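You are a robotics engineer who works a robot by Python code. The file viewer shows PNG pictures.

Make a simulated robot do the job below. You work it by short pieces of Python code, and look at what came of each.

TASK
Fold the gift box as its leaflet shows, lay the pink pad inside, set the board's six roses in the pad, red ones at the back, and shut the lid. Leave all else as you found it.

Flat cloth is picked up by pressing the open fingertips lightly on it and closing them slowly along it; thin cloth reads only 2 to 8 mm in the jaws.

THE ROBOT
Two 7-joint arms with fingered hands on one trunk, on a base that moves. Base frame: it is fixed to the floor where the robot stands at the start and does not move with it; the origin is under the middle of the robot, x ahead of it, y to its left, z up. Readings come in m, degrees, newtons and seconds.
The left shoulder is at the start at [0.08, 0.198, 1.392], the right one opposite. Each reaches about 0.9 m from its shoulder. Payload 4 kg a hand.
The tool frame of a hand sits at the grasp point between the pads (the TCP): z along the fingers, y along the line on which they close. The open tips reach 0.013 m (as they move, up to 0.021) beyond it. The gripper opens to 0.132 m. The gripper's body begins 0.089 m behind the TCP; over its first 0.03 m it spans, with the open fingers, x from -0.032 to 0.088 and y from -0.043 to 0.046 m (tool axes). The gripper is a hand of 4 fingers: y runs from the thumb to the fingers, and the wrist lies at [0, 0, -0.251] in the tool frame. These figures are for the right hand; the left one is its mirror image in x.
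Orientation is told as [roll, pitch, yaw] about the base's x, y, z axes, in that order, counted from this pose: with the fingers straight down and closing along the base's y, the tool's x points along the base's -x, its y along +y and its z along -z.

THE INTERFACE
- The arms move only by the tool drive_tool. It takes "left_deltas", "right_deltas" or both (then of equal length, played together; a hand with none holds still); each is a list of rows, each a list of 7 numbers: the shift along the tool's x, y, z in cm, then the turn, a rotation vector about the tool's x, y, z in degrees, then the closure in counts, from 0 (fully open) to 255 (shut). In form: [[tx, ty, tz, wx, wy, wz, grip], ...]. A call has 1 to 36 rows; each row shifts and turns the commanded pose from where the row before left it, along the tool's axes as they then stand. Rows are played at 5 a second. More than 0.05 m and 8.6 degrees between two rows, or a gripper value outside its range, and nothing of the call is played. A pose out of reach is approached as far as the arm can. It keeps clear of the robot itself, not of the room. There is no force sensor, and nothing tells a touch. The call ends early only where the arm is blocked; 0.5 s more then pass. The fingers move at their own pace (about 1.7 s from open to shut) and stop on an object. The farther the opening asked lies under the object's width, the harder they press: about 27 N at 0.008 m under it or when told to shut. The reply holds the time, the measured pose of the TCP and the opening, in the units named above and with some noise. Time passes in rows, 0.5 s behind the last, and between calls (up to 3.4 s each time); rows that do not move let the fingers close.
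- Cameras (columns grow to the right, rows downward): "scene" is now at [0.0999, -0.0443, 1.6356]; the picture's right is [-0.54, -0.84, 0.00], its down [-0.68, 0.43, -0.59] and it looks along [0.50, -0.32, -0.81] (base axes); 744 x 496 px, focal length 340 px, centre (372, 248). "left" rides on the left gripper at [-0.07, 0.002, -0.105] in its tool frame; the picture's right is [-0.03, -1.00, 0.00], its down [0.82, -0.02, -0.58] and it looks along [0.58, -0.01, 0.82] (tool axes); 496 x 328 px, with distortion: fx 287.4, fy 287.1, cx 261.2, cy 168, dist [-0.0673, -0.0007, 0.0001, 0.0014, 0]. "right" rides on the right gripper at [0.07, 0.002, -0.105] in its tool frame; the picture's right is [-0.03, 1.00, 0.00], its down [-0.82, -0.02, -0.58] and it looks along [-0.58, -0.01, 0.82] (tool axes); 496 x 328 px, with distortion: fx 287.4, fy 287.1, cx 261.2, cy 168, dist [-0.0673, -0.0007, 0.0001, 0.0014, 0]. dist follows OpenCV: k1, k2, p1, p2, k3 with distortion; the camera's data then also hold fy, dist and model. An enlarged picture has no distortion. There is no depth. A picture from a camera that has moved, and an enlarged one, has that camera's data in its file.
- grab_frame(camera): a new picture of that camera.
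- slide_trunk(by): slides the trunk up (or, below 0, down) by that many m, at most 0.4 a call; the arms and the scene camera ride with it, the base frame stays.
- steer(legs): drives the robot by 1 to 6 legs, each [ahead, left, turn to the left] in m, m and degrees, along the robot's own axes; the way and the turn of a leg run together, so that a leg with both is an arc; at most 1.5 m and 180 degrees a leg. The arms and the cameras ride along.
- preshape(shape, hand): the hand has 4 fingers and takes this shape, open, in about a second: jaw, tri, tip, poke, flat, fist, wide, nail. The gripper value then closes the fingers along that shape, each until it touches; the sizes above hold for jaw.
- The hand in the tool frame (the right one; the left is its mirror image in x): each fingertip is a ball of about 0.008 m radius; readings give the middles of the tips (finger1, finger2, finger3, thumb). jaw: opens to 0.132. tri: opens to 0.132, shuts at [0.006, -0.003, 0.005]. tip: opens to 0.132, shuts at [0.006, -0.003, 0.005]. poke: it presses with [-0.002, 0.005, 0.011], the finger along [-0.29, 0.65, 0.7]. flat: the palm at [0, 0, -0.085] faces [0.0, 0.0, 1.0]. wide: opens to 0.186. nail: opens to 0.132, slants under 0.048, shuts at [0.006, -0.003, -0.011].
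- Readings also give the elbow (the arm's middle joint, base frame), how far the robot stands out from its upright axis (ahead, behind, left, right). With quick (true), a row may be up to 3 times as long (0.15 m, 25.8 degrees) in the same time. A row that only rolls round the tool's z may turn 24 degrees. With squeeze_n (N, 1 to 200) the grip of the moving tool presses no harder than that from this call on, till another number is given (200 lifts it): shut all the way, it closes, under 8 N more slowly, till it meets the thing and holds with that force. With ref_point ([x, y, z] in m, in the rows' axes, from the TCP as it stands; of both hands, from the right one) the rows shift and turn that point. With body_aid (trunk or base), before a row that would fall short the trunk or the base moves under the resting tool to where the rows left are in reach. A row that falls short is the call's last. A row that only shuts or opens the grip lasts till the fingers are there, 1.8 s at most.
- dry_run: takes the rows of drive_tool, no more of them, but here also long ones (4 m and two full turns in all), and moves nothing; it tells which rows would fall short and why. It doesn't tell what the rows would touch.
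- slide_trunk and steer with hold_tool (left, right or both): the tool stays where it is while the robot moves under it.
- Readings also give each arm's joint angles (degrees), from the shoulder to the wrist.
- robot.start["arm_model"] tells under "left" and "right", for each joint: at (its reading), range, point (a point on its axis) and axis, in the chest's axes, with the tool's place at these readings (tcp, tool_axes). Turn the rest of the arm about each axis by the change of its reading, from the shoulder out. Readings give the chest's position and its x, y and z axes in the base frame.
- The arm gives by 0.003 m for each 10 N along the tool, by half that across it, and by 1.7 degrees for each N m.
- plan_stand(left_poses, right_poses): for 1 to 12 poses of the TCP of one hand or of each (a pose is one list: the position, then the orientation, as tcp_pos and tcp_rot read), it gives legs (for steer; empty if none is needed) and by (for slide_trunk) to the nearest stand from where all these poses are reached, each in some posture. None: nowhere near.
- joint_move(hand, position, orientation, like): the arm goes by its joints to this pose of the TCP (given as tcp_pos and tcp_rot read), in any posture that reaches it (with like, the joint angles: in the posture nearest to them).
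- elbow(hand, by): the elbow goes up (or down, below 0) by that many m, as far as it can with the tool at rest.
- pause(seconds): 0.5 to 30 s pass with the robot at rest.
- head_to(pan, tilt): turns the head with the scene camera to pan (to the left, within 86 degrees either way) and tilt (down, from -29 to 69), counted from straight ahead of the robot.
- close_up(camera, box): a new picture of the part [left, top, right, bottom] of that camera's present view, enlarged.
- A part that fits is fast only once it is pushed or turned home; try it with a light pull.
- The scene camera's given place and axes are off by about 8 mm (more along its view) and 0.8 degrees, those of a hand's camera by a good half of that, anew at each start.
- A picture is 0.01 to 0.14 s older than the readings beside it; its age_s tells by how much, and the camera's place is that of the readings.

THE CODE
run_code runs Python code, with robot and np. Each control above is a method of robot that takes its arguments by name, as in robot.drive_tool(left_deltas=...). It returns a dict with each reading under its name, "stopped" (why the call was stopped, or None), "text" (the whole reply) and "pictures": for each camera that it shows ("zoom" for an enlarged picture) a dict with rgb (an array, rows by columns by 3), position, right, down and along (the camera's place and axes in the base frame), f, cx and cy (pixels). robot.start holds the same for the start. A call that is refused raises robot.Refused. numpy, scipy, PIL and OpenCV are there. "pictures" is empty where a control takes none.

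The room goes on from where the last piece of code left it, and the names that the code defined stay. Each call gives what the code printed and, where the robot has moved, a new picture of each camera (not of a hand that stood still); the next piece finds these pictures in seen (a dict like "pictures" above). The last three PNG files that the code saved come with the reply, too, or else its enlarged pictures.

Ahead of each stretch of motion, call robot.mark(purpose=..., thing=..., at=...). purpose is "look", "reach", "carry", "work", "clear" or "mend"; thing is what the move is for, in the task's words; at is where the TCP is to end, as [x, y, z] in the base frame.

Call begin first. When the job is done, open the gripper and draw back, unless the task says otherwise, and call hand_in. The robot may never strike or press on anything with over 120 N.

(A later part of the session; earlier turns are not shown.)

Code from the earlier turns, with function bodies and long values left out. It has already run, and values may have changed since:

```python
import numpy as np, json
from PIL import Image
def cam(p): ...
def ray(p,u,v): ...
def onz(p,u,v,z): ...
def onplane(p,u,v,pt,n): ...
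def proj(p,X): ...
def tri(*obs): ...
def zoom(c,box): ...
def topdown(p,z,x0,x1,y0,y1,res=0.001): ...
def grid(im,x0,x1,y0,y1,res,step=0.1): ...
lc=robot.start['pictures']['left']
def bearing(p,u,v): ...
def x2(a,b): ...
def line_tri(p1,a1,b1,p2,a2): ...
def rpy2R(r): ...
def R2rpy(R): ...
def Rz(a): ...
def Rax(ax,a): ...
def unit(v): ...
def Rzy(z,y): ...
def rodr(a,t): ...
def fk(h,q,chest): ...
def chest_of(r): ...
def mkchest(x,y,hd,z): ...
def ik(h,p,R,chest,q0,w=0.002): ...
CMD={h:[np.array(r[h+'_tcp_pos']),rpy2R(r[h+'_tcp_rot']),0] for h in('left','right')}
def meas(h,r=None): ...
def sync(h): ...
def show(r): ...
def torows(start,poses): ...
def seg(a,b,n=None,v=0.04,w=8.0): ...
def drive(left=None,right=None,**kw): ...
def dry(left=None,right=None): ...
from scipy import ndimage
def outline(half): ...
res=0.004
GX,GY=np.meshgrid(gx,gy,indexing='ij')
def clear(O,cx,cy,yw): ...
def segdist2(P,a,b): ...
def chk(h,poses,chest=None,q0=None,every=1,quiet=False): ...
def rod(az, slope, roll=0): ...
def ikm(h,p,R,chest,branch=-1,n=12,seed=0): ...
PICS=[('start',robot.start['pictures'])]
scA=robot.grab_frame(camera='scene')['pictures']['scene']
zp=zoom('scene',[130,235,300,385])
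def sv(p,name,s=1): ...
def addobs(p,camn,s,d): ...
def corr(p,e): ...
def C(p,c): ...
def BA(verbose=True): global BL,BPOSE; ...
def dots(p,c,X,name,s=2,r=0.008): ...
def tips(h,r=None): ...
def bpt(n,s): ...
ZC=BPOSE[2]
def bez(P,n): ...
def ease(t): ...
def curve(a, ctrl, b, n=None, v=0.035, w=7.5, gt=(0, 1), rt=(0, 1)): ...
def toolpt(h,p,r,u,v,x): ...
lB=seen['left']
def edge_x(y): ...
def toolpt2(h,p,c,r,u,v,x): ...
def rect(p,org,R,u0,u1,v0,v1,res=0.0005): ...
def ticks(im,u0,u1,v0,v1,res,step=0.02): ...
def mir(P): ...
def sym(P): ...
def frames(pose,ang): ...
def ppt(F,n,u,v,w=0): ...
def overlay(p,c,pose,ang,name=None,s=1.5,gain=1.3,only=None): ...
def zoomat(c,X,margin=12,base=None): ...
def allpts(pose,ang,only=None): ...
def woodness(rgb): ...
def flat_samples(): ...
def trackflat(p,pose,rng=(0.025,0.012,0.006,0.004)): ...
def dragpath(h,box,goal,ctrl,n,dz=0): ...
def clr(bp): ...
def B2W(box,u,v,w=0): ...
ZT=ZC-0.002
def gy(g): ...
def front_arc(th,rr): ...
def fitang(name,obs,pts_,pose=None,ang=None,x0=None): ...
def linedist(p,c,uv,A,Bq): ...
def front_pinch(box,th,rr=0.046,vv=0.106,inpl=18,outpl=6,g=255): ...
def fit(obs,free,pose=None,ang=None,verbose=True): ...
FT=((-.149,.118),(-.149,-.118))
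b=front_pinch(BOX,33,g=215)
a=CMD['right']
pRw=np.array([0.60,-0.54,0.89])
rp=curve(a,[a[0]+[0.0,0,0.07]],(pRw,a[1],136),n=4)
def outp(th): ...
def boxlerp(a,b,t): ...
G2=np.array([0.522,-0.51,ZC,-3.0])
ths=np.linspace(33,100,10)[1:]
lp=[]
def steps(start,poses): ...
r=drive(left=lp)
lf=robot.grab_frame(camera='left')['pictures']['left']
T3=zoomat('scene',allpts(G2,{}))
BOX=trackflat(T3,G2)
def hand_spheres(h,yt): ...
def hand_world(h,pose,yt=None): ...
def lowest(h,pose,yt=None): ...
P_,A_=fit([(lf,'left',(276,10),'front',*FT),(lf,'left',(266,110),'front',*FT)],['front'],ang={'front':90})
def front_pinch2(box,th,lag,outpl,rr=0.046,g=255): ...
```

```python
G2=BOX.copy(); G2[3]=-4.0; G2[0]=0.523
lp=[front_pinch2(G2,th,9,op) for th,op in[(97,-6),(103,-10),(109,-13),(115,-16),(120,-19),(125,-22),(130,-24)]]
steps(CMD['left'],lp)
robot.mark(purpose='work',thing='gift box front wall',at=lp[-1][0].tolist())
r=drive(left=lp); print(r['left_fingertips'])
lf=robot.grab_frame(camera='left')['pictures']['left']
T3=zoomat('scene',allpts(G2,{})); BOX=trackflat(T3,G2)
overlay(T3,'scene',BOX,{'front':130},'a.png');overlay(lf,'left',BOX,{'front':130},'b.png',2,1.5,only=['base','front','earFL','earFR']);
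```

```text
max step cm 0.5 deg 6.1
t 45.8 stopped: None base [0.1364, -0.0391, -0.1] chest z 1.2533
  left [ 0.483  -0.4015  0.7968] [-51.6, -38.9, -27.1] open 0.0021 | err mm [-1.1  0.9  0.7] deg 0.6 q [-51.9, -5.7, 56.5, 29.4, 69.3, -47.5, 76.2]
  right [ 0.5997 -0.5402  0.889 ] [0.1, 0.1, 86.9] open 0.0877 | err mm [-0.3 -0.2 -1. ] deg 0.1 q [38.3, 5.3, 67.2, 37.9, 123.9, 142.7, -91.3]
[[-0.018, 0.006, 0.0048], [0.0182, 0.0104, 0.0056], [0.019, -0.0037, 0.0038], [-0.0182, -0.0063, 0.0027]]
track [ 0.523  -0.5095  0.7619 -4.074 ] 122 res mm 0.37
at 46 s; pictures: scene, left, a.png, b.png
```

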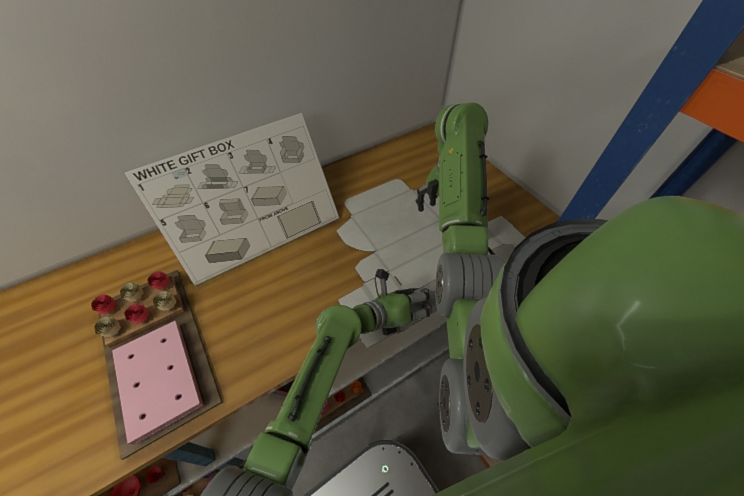

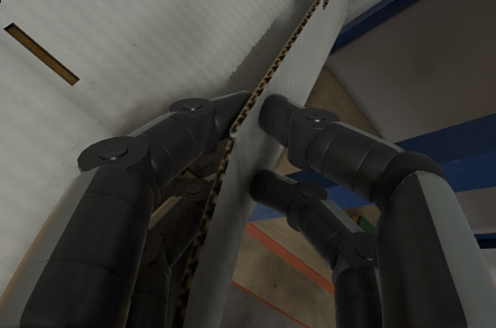

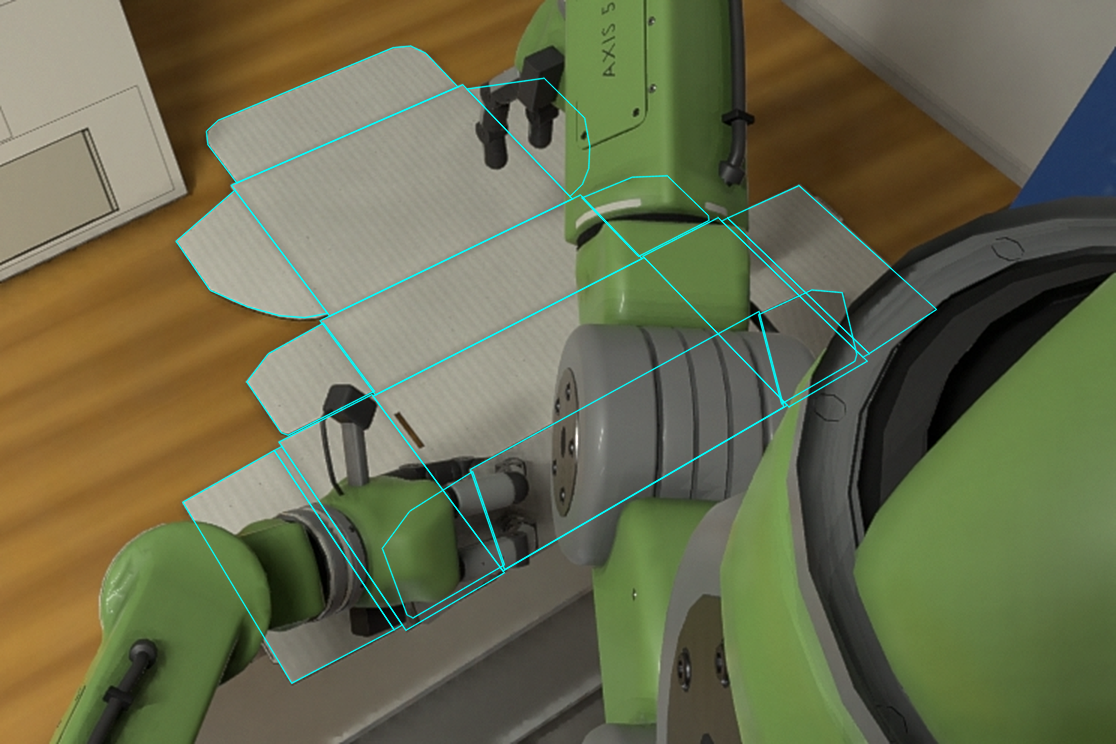

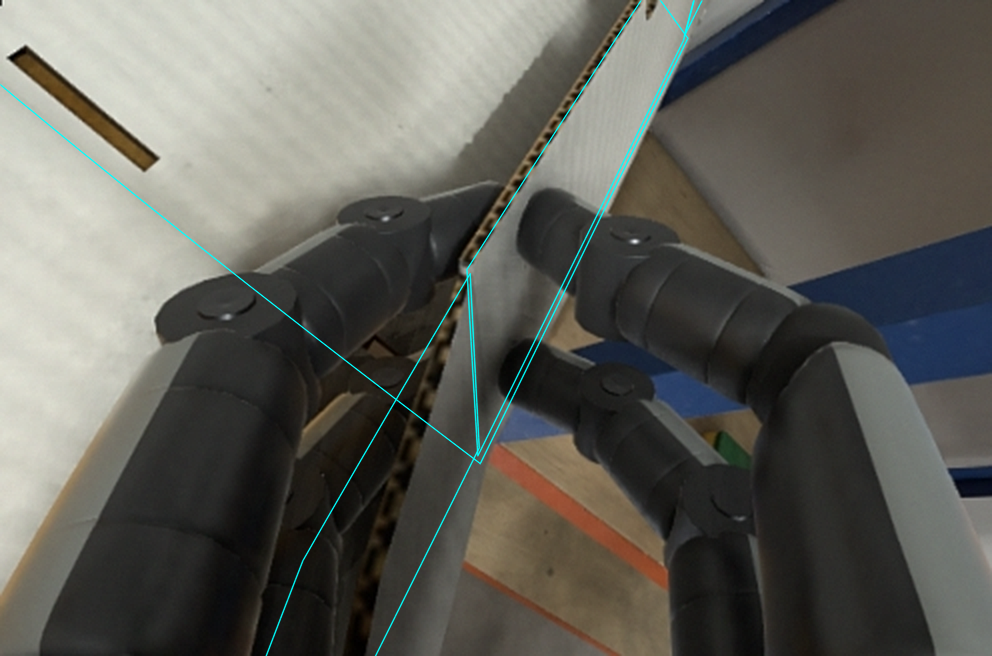

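```python
lp=[front_pinch2(BOX,th,lag,op) for th,lag,op in[(125,7,-21),(119,6,-18),(113,4,-15),(106,3,-11),(99,2,-7),(93,1,-3)]]
steps(CMD['left'],lp)
r=drive(left=lp); print(r['left_fingertips'])
r=drive(left=[(lp[-1][0],lp[-1][1],195)])
lf=robot.grab_frame(camera='left')['pictures']['left']
T3=zoomat('scene',allpts(BOX,{})); BOX=trackflat(T3,BOX)
overlay(lf,'left',BOX,{'front':93},'b.png',2,1.5,only=['base','front','earFL','earFR']);
```

```text
max step cm 0.6 deg 7.8
t 47.7 stopped: None base [0.1364, -0.0391, -0.1] chest z 1.2532
  left [ 0.4557 -0.398   0.8069] [-9.8, -71.5, -81.8] open 0.0008 | err mm [-1.4  0.5  0.1] deg 0.1 q [-52.1, -6.6, 40.1, 48.1, 83.9, -46.4, 23.9]
  right [ 0.5998 -0.5401  0.8891] [0.1, 0.1, 86.9] open 0.0877 | err mm [-0.2 -0.1 -0.9] deg 0.1 q [38.3, 5.4, 67.2, 37.9, 123.9, 142.8, -91.3]
[[-0.0177, 0.0059, 0.0053], [0.0177, 0.0072, 0.0035], [0.0182, -0.005, 0.0037], [-0.0184, -0.0065, 0.0038]]
t 49.4 stopped: None base [0.1364, -0.0391, -0.1] chest z 1.2533
  left [ 0.4556 -0.3982  0.8064] [-9.4, -71.6, -82.4] open 0.0323 | err mm [-1.5  0.3 -0.4] deg 0.2 q [-52.1, -6.5, 40.0, 48.1, 84.1, -46.5, 23.6]
  right [ 0.5999 -0.5401  0.889 ] [0.1, 0.1, 86.9] open 0.0877 | err mm [-0.1 -0.1 -1. ] deg 0.1 q [38.3, 5.3, 67.2, 37.9, 123.9, 142.8, -91.3]
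track [ 0.5331 -0.51    0.7619 -4.5895] 132 res mm 0.32
at 49 s; pictures: scene, left, b.png
```

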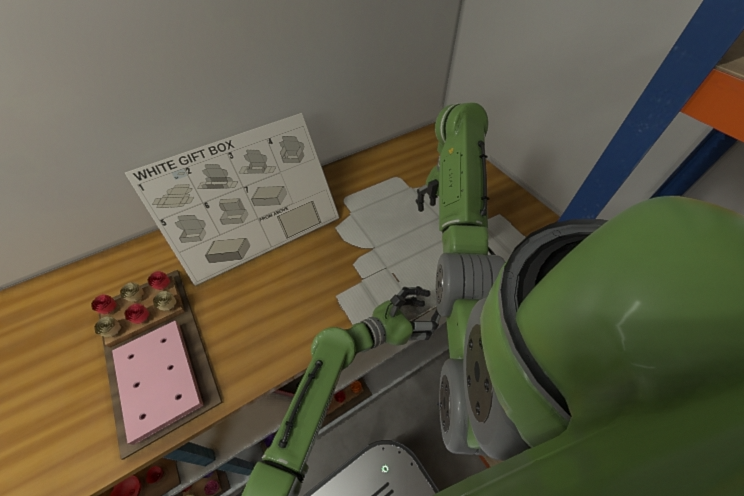

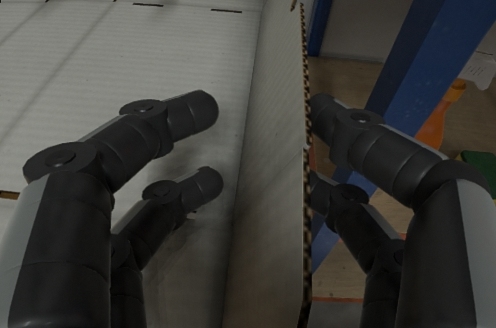

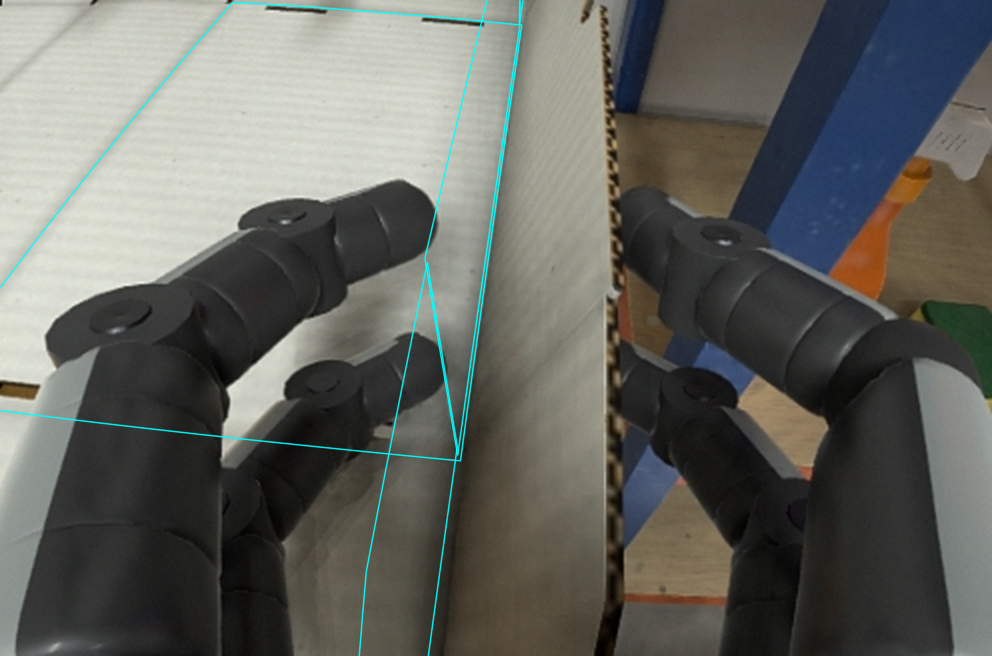

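```python
P_,A_=fit([(lf,'left',(303,20),'front',*FT),(lf,'left',(307,120),'front',*FT)],['front'],ang={'front':70}); ANG={'front':A_['front']}
Pz=zoom('scene',[80,265,290,405]); Pz2=zoom('scene',[85,330,280,460])
sv(zp,'a.png',1.5); sv(Pz,'b.png',1.5); sv(Pz2,'c.png',1.5)
```

```text
{'front': np.float64(68.3)} res mm [ 0.3 -0.3]
at 49 s; pictures: a.png, b.png, c.png
```

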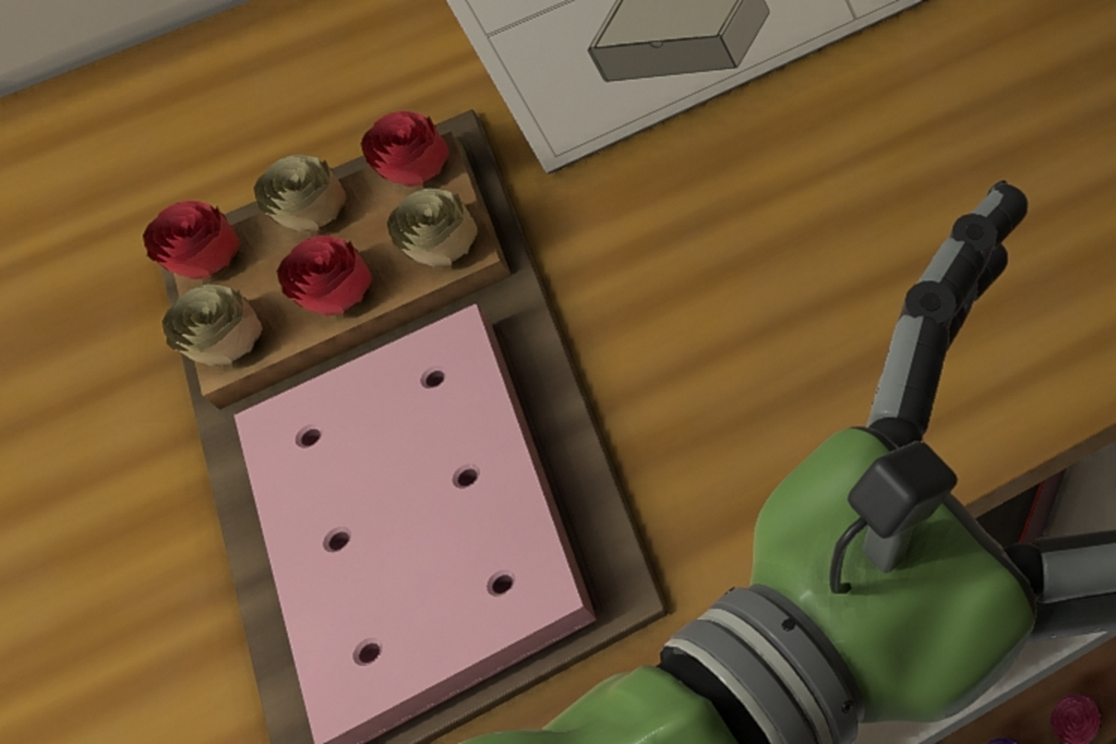

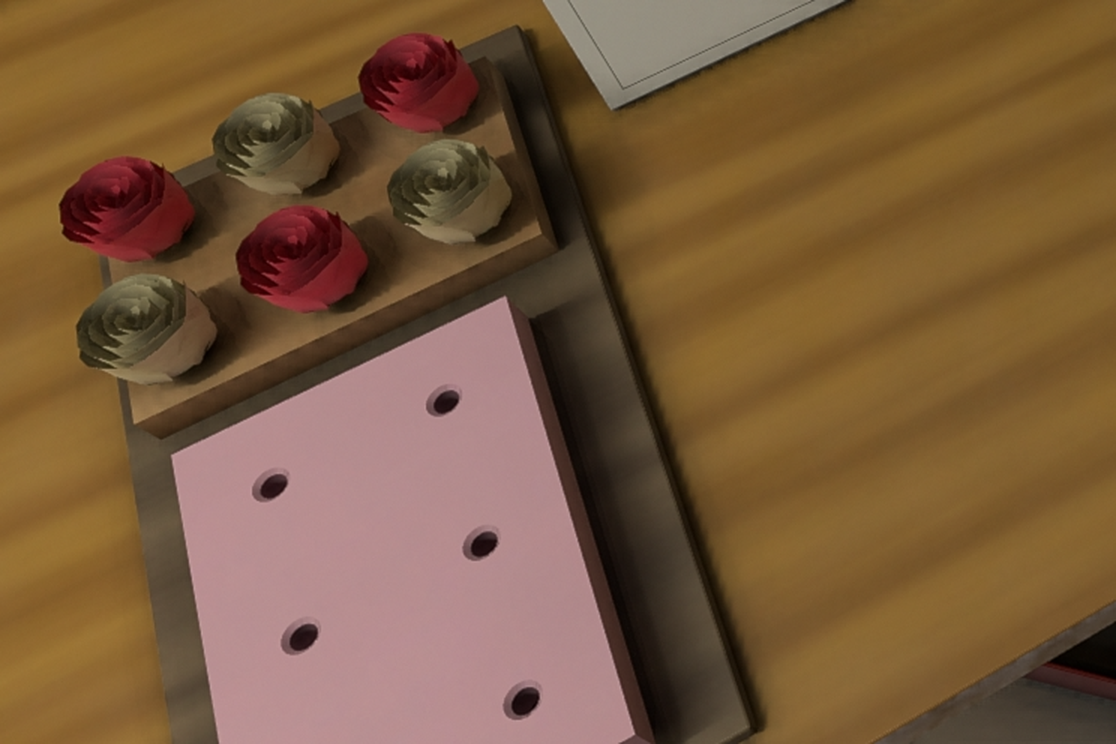

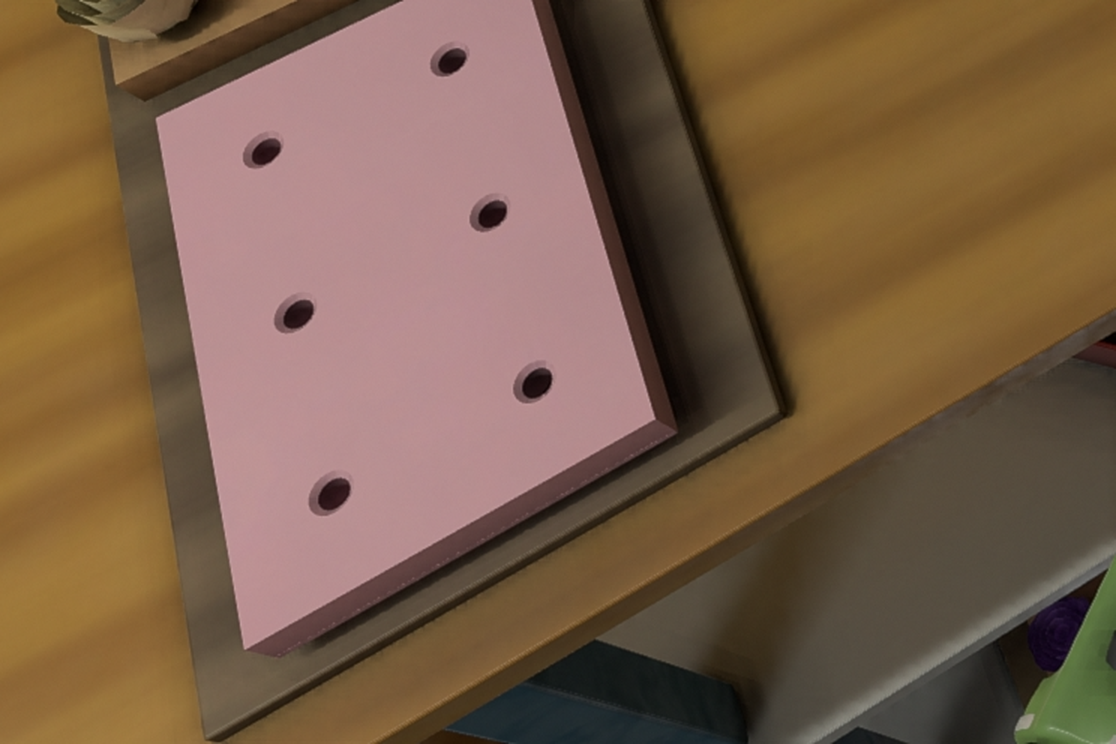

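```python
q1,q2,q3=C(zp,'scene'),C(Pz,'scene'),C(Pz2,'scene')
def T2v(a,b,qa=q1,qb=q2): return tri((qa,a[0]/1.5,a[1]/1.5),(qb,b[0]/1.5,b[1]/1.5))
for n,a,b,qb in[('padBL',(234,414),(171,455),q2),('padBR',(477,305),(506,297),q2),('padFR',(586,608),(657,418),q3),('h1',(308,437),(271,485),q2),('h2',(432,378),(444,400),q2),('h3',(336,540),(294,313),q3),('h4',(466,476),(489,212),q3),('h5',(367,652),(330,493),q3),('h6',(499,583),(533,382),q3),('boardBR',(472,110),(517,26),q2),('boardFR',(664,608),(781,411),q3),('blockFL',(204,396),(134,424),q2),('blockFR',(501,260),(542,234),q2),('roseBL',(185,231),(119,194),q2),('roseFM',(322,264),(294,247),q2)]:
    X,e=T2v(a,b,qb=qb); print(n,X,np.round(e[0]*1000,1))
print('leaflet left foot',onz(q2,613/1.5,110/1.5,ZT),'table edge',onz(q3,450/1.5,725/1.5,ZT),onz(q3,1110/1.5,312/1.5,ZT))
print('board bottom corners',onz(q3,790/1.5,416/1.5,ZT),onz(q3,218/1.5,742/1.5,ZT))
```

```text
padBL [0.7625 0.2187 0.8032] 0.1
padBR [0.7567 0.0904 0.8002] 0.4
padFR [0.5579 0.1021 0.7923] 0.9
h1 [0.7328 0.192  0.7944] 0.1
h2 [0.731  0.1266 0.7924] 0.0
h3 [0.6629 0.1946 0.7979] 0.2
h4 [0.6579 0.1278 0.8004] 0.4
h5 [0.595  0.1979 0.798 ] 0.2
h6 [0.5917 0.1324 0.7984] 0.0
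boardBR [0.9206 0.0529 0.7708] 0.0
boardFR [0.5457 0.0718 0.7704] 0.0
blockFL [0.7944 0.234  0.7899] 0.5
blockFR [0.78   0.07   0.7975] 0.2
roseBL [0.8957 0.2123 0.8079] 0.7
roseFM [0.804  0.1469 0.8345] 0.1
leaflet left foot [0.8558 0.0311 0.7599] table edge [0.5187 0.1975 0.7599] [ 0.5137 -0.0377  0.7599]
board bottom corners [0.5466 0.072  0.7599] [0.5572 0.2612 0.7599]
at 49 s; pictures: none, as the robot has not moved
```

```python
Oup=outline([(-0.081,0),(-0.081,0.19),(-0.078,0.194),(-0.070,0.275),(0.070,0.275),(0.078,0.194),(0.131,0.19),(0.144,0.165),(0.149,0.118),(0.188,0.157),(0.215,0.173),(0.27,0.173),(0.297,0.111),(0.346,0.106),(0.366,0.088),(0.366,0)])
occ=((GX>0.842+0.033*(GY+0.387))&(GY>-0.387-0.05*(GX-0.842))&(GY<0.05))|((GX<0.35)&(GY<-0.484))|(GY<-0.925-0.05*(GX-0.47))|(GX>1.08)
sd=(ndimage.distance_transform_edt(~occ)-ndimage.distance_transform_edt(occ))*res
for yw in(-5,-3,-1,1):
    print(yw,[(lambda m:'%.3f/%d'%(0.44+0.002*m.argmax(),m.max()*1000))(clear(Oup,np.arange(0.44,0.53,0.002),np.full(45,cy),yw)) for cy in(-0.51,-0.48,-0.45,-0.4,-0.35,-0.3,-0.25,-0.23)])
def back_pinch(box,th,lag=0,rr=0.046,vv=-0.106,inpl=10,outpl=15,g=255,pitch=0):
    # right hand from the right side; flat pose has the camera toward +u
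    def f(t):
        R0_=rod(90+inpl,outpl,-90) ; Rh=Rax([0,-1,0],t); return Rh@R0_,np.array([.076,0,-.001])+Rh@np.array([rr,vv,0])
    Rb=Rz(box[3])@Rax([0,1,0],pitch)
    return (np.array(box[:3])+Rb@f(th)[1],Rb@f(th+lag)[0],g)
b=back_pinch([0,0,0,0],0); print(b[1],'cam',b[1]@np.array([0.07,0,-.105]))
G3=np.array([0.458,-0.24,ZC,-2.0]); G4=np.array([0.56,-0.24,ZC,-2.0])
for cz in(1.25,1.17):
    ch=mkchest(0.1395,-0.04,0,cz); print('chest',cz)
    lp=[front_pinch2([0.46,y,ZC,-2],92,2,0) for y in(-0.49,-0.42,-0.33,-0.24)]+[front_pinch2(G3+[0,0,0.09,0],80,0,0),front_pinch2(G4,80,0,0)]
    chk('left',lp,ch)
    rp=[back_pinch(G3+[0,0,0.05,0],-10,vv=-0.2),back_pinch(G3+[0,0,0.05,0],-10),back_pinch(G4,30,outpl=10),back_pinch(G4,90,9,outpl=0),back_pinch(G4,130,9,outpl=-24)]
    qs=ikm('right',rp[0][0],rp[0][1],ch); print(np.round(qs[:3]))
    if qs: chk('right',rp,ch,qs[0])
```

```text
Traceback (most recent call last):
  File "code54", line 6, in <module>
    print(yw,[(lambda m:'%.3f/%d'%(0.44+0.002*m.argmax(),m.max()*1000))(clear(Oup,np.arange(0.44,0.53,0.002),np.full(45,cy),yw)) for cy in(-0.51,-0.48,-0.45,-0.4,-0.35,-0.3,-0.25,-0.23)])
                                                                        ~~~~~^^^^^^^^^^^^^^^^^^^^^^^^^^^^^^^^^^^^^^^^^^^^^^^^^^
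  File "code12", line 14, in clear
    ix=np.clip(np.round((np.asarray(cx)[...,None]+Q[:,0]+0.1)/res).astype(int),0,len(gx)-1); iy=np.clip(np.round((np.asarray(cy)[...,None]+Q[:,1]+1.4)/res).astype(int),0,len(gy)-1)
                                                                                                                                                                          ~~~^^^^
TypeError: object of type 'function' has no len()
at 49 s; pictures: none, as the robot has not moved
```

```python
def clear(O,cx,cy,yw):
    Q=O@Rz(yw)[:2,:2].T
    ix=np.clip(np.round((np.asarray(cx)[...,None]+Q[:,0]+0.1)/0.004).astype(int),0,sd.shape[0]-1); iy=np.clip(np.round((np.asarray(cy)[...,None]+Q[:,1]+1.4)/0.004).astype(int),0,sd.shape[1]-1)
    return sd[ix,iy].min(-1)
xs_=np.arange(0.44,0.53,0.002)
for yw in(-5,-3,-1,1):
    print(yw,[(lambda m:'%.3f/%d'%(0.44+0.002*m.argmax(),m.max()*1000))(clear(Oup,xs_,xs_*0+cy,yw)) for cy in(-0.51,-0.48,-0.45,-0.4,-0.35,-0.3,-0.25,-0.23)])
def back_pinch(box,th,lag=0,rr=0.046,vv=-0.106,inpl=10,outpl=15,g=255,pitch=0):
    def f(t):
        R0_=rod(90+inpl,outpl,-90) ; Rh=Rax([0,-1,0],t); return Rh@R0_,np.array([.076,0,-.001])+Rh@np.array([rr,vv,0])
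    Rb=Rz(box[3])@Rax([0,1,0],pitch)
    return (np.array(box[:3])+Rb@f(th)[1],Rb@f(th+lag)[0],g)
b=back_pinch([0,0,0,0],0); print(b[1],'cam',b[1]@np.array([0.07,0,-.105]))
G3=np.array([0.458,-0.24,ZC,-2.0]); G4=np.array([0.56,-0.24,ZC,-2.0])
for cz in(1.25,1.17):
    ch=mkchest(0.1395,-0.04,0,cz); print('chest',cz)
    lp=[front_pinch2([0.46,y,ZC,-2],92,2,0) for y in(-0.49,-0.42,-0.33,-0.24)]+[front_pinch2(G3+[0,0,0.09,0],80,0,0),front_pinch2(G4,80,0,0)]
    chk('left',lp,ch)
    rp=[back_pinch(G3+[0,0,0.05,0],-10,vv=-0.2),back_pinch(G3+[0,0,0.05,0],-10),back_pinch(G4,30,outpl=10),back_pinch(G4,90,9,outpl=0),back_pinch(G4,130,9,outpl=-24)]
    qs=ikm('right',rp[0][0],rp[0][1],ch); print(np.round(qs[:3]))
    if qs: chk('right',rp,ch,qs[0])
```

```text
-5 ['0.496/48', '0.472/28', '0.460/16', '0.456/12', '0.460/14', '0.460/16', '0.458/16', '0.460/17']
-3 ['0.482/41', '0.466/25', '0.454/16', '0.454/16', '0.458/17', '0.458/20', '0.456/21', '0.456/24']
-1 ['0.468/36', '0.456/24', '0.452/20', '0.452/20', '0.452/20', '0.456/24', '0.452/24', '0.452/28']
1 ['0.464/33', '0.452/24', '0.452/24', '0.450/24', '0.450/24', '0.448/24', '0.446/28', '0.448/32']
[[ 0.9848  0.0449 -0.1677]
 [ 0.1736 -0.2549  0.9513]
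 [-0.     -0.9659 -0.2588]] cam [ 0.0865 -0.0877  0.0272]
chest 1.25
0 [ 0.389 -0.381  0.807] q [-58 -18  46  56  80 -41  28] e 0.0mm 0.0 post 0.112 dq 12 elbow [0.25 0.11 0.96] wr [ 0.4  -0.14  0.88]
1 [ 0.389 -0.311  0.807] q [-51 -31  48  66  84 -49  27] e 0.0mm 0.0 post 0.179 dq 12 elbow [0.22 0.16 0.96] wr [ 0.4  -0.07  0.88]
2 [ 0.389 -0.221  0.807] q [-37 -43  49  76  91 -65  24] e 0.0mm 0.0 post 0.268 dq 15 elbow [0.17 0.2  0.96] wr [0.4  0.02 0.88]
3 [ 0.389 -0.131  0.807] q [-15 -52  50  81 100 -90  24] e 0.0mm 0.0 post 0.357 dq 25 elbow [0.12 0.19 0.98] wr [0.4  0.11 0.88]
4 [ 0.378 -0.131  0.896] q [-18 -64  54 100  96 -85  21] e 0.0mm 0.0 post 0.356 dq 20 elbow [0.08 0.2  1.  ] wr [0.37 0.11 0.97]
5 [ 0.48  -0.131  0.806] q [-11 -36  45  74 100 -91  14] e 0.0mm 0.0 post 0.379 dq 28 elbow [0.18 0.17 0.95] wr [0.47 0.11 0.88]
[]
chest 1.17
0 [ 0.389 -0.381  0.807] q [-58 -26  59  62  69 -48  46] e 0.0mm 0.0 post 0.112 dq 23 elbow [0.24 0.12 0.9 ] wr [ 0.4  -0.14  0.88]
1 [ 0.389 -0.311  0.807] q [-51 -39  60  73  75 -55  43] e 0.0mm 0.0 post 0.179 dq 13 elbow [0.21 0.17 0.9 ] wr [ 0.4  -0.07  0.88]
2 [ 0.389 -0.221  0.807] q [-37 -52  60  85  86 -69  38] e 0.0mm 0.0 post 0.268 dq 14 elbow [0.16 0.2  0.91] wr [0.4  0.02 0.88]
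3 [ 0.389 -0.131  0.807] q [-15 -61  61  90 100 -94  36] e 0.0mm 0.0 post 0.357 dq 25 elbow [0.11 0.19 0.92] wr [0.4  0.11 0.88]
4 [ 0.378 -0.131  0.896] q [-18 -65  57 113  95 -92  38] e 0.0mm 0.0 post 0.356 dq 23 elbow [0.08 0.2  0.93] wr [0.37 0.11 0.97]
5 [ 0.48  -0.131  0.806] q [-11 -40  49  87 100 -97  29] e 0.0mm 0.0 post 0.379 dq 26 elbow [0.17 0.17 0.88] wr [0.47 0.11 0.88]
[]
at 49 s; pictures: none, as the robot has not moved
```

```python
robot.mark(purpose='look',thing='free table for the gift box',at=CMD['left'][0].tolist())
r=show(robot.head_to(pan=45,tilt=52))
scL=robot.grab_frame(camera='scene')['pictures']['scene']
Image.fromarray(grid(topdown(C(scL,'scene'),ZT,-0.3,1.3,-0.3,1.9,0.002),-0.3,1.3,-0.3,1.9,0.002)).save('td.png')
```

```text
t 51.3 stopped: None base [0.1364, -0.0391, -0.1] chest z 1.2533
  left [ 0.4553 -0.3983  0.8066] [-9.4, -71.6, -82.4] open 0.0324 | err mm [-1.8  0.2 -0.2] deg 0.2 q [-52.2, -6.5, 40.0, 48.1, 84.0, -46.5, 23.7]
  right [ 0.6007 -0.5403  0.8893] [0.1, 0.1, 86.9] open 0.0877 | err mm [ 0.7 -0.3 -0.7] deg 0.1 q [38.3, 5.5, 67.1, 37.9, 124.0, 142.7, -91.2]
at 51 s; pictures: scene, td.png
```

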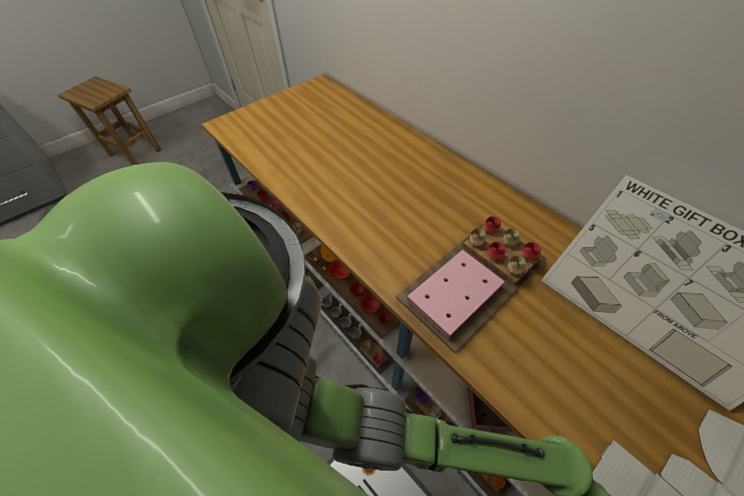

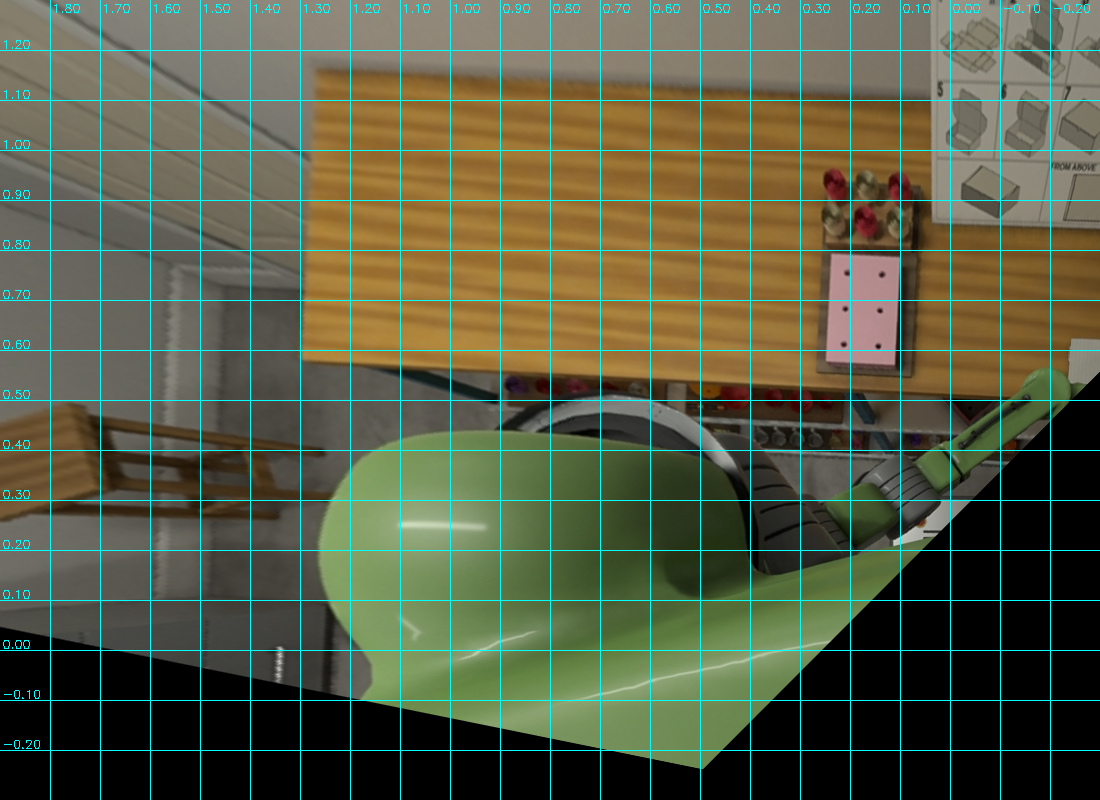

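```python
sL=C(scL,'scene')
print('leaflet top-left',tri((sL,627,176),(C(scA,'scene'),161,177),(C(lB if False else PICS[0][1]['scene'],'scene'),174,160)))
print('edge left',onz(sL,202,125,ZT),onz(sL,324,73,ZT),onz(sL,300,231,ZT))
print('stool',onz(sL,134,163,0),onz(sL,160,151,0),'cabinet',onz(sL,66,196,0),onz(sL,2,224,0))
a=grid(topdown(C(lc,'left'),0,-1.0,0.6,-0.6,1.4,0.003),-1.0,0.6,-0.6,1.4,0.003,0.2)
b=grid(topdown(sL,0,-1.0,0.6,-0.6,1.4,0.003),-1.0,0.6,-0.6,1.4,0.003,0.2)
Image.fromarray(np.hstack([a,b])).save('td.png')
```

```text
leaflet top-left (array([1.0836, 0.0292, 0.9701]), [0.0001606701409908308, 0.0017734139925790471, 0.0018940683436288594])
edge left [0.5793 1.2875 0.7599] [1.1674 1.2686 0.7599] [0.5193 0.6053 0.7599]
stool [0.387  2.4982 0.    ] [0.5713 2.4994 0.    ] cabinet [-0.0474  2.4795  0.    ] [-0.3898  2.4922  0.    ]
at 51 s; pictures: td.png
```

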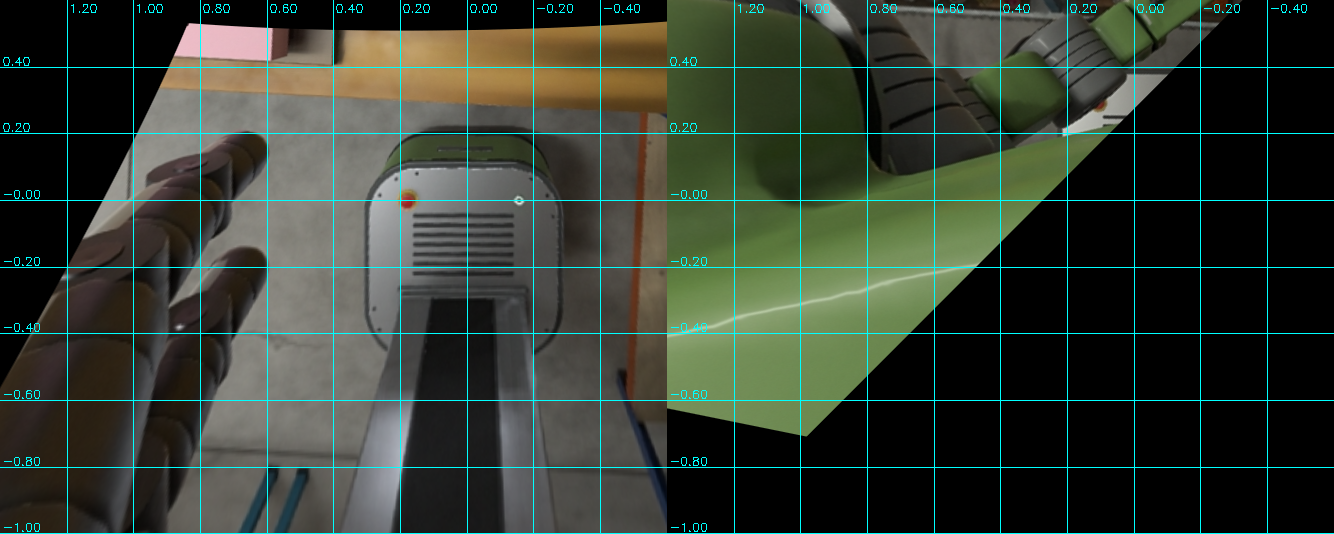

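```python
robot.mark(purpose='look',thing='gift box blank',at=CMD['left'][0].tolist())
r=show(robot.head_to(pan=0,tilt=62))
b=front_pinch2(BOX,70,0,3,g=245)
lp=seg(CMD['left'],b,n=4)
robot.mark(purpose='carry',thing='gift box blank',at=(b[0]+[0,0,0.14]).tolist())
r=drive(left=lp+[(b[0],b[1],255)]); print(r['left_fingertips'])
lp=[front_pinch2(BOX+[0,0,dz,1.0*k],th,lag,4) for th,lag,dz,k in[(63,-1,0.002,.3),(56,-2,0.006,.6),(50,-2,0.014,.8),(44,-3,0.025,1),(39,-3,0.035,1)]]
steps(CMD['left'],lp)
r=drive(left=lp); print(r['left_fingertips'])
lf=robot.grab_frame(camera='left')['pictures']['left']
T3=zoomat('scene',allpts(BOX+[0,0,0.035,0],{})); overlay(T3,'scene',BOX+[0,0,0.035,1],{'front':39},'a.png');
```

```text
t 52.9 stopped: None base [0.1364, -0.0391, -0.1] chest z 1.2533
  left [ 0.4553 -0.3982  0.8065] [-9.4, -71.7, -82.3] open 0.0324 | err mm [-1.8  0.3 -0.3] deg 0.2 q [-52.2, -6.5, 40.0, 48.1, 84.0, -46.5, 23.7]
  right [ 0.6007 -0.5403  0.8893] [0.1, 0.1, 86.9] open 0.0877 | err mm [ 0.7 -0.3 -0.7] deg 0.1 q [38.3, 5.5, 67.1, 37.9, 124.0, 142.7, -91.2]
t 54.6 stopped: None base [0.1364, -0.0391, -0.1] chest z 1.2533
  left [ 0.4492 -0.3965  0.8043] [46.5, -63.2, -140.9] open 0.0112 | err mm [-0.9  0.5  0.2] deg 0.2 q [-53.3, -6.8, 35.8, 53.8, 81.4, -44.4, 2.9]
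  right [ 0.6007 -0.5403  0.8893] [0.1, 0.1, 86.9] open 0.0877 | err mm [ 0.7 -0.3 -0.7] deg 0.1 q [38.3, 5.5, 67.1, 37.9, 124.0, 142.7, -91.3]
[[-0.0184, 0.003, 0.0021], [0.0185, 0.0065, 0.0021], [0.0181, -0.0059, 0.0018], [-0.0175, -0.01, 0.0019]]
max step cm 0.9 deg 8.0
t 56.1 stopped: None base [0.1364, -0.0391, -0.1] chest z 1.2533
  left [ 0.4266 -0.3959  0.8233] [73.2, -33.6, -161.7] open 0.0113 | err mm [-1.6  1.3 -1.5] deg 0.4 q [-61.4, -12.9, 32.8, 66.1, 68.4, -25.2, -23.9]
  right [ 0.6006 -0.5403  0.8893] [0.1, 0.1, 86.9] open 0.0877 | err mm [ 0.6 -0.3 -0.7] deg 0.1 q [38.3, 5.5, 67.0, 37.8, 124.0, 142.7, -91.2]
[[-0.0184, 0.003, 0.0021], [0.0185, 0.0065, 0.0021], [0.0181, -0.0059, 0.0018], [-0.0177, -0.0097, 0.0015]]
at 56 s; pictures: scene, left, a.png
```

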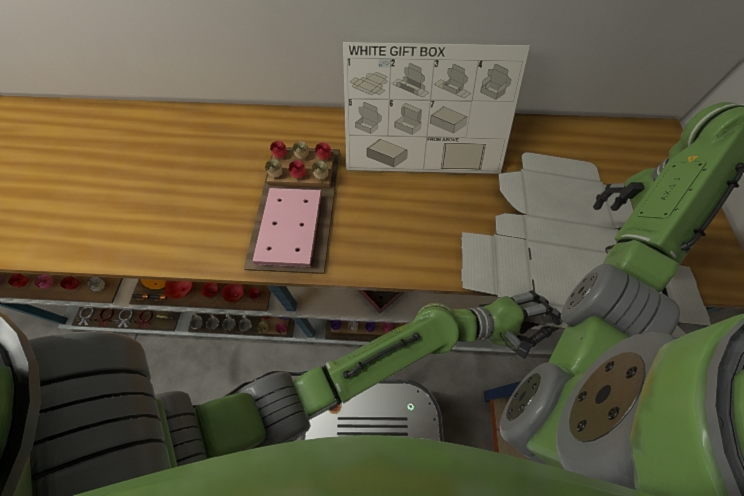

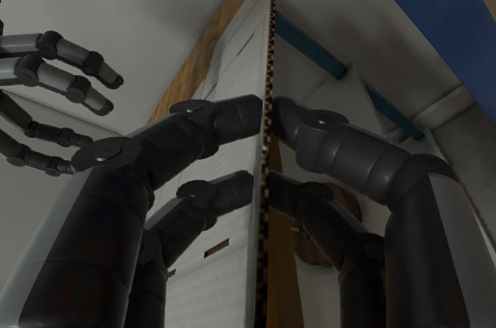

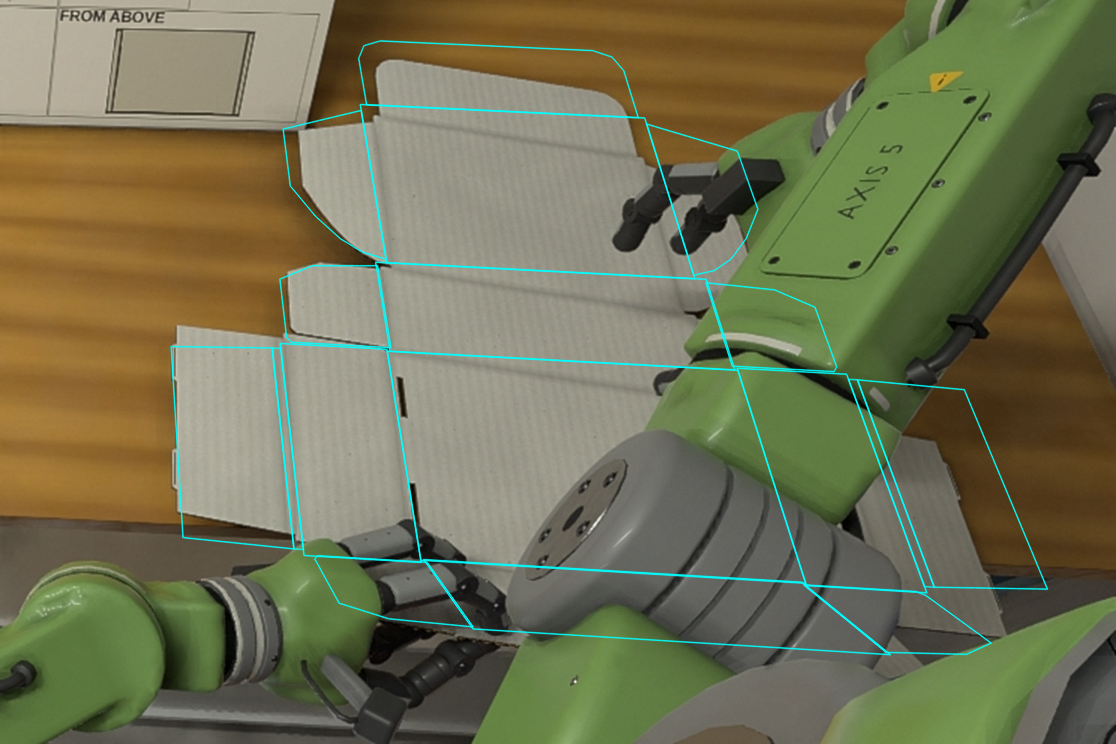

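```python
G1=np.array([0.535,-0.508,ZC,-3.5])
lp=[front_pinch2(G1+[0,0,dz,0],th,lag,op) for th,lag,dz,op in[(43,-2,0.022,4),(48,-1,0.008,4),(54,0,0.0,4),(61,0,0,4),(68,0.5,0,4),(75,1,0,3),(82,1.5,0,2),(89,2,0,1)]]
steps(CMD['left'],lp)
robot.mark(purpose='mend',thing='gift box blank',at=lp[-1][0].tolist())
r=drive(left=lp); print(r['left_fingertips'])
lf=robot.grab_frame(camera='left')['pictures']['left']
T3=zoomat('scene',allpts(G1,{})); BOX=trackflat(T3,G1); overlay(T3,'scene',BOX,{'front':89},'a.png');overlay(lf,'left',BOX,{'front':89},'b.png',2,1.5,only=['base','front','earFL','earFR']);
```

```text
max step cm 1.2 deg 7.5
t 58.0 stopped: None base [0.1364, -0.0391, -0.1] chest z 1.2533
  left [ 0.4652 -0.398   0.8073] [-3.9, -72.0, -90.7] open 0.0117 | err mm [ 0.4 -0.5  0.4] deg 0.1 q [-49.9, -2.5, 36.4, 47.8, 86.8, -52.0, 21.1]
  right [ 0.6005 -0.5403  0.8893] [0.1, 0.1, 86.9] open 0.0877 | err mm [ 0.5 -0.3 -0.7] deg 0.1 q [38.3, 5.5, 67.0, 37.9, 124.0, 142.7, -91.2]
[[-0.0184, 0.003, 0.0021], [0.0185, 0.0065, 0.0021], [0.0181, -0.0059, 0.0018], [-0.0177, -0.0097, 0.0015]]
track [ 0.5299 -0.5051  0.7619 -6.7188] 127 res mm 0.35
at 58 s; pictures: scene, left, a.png, b.png
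```

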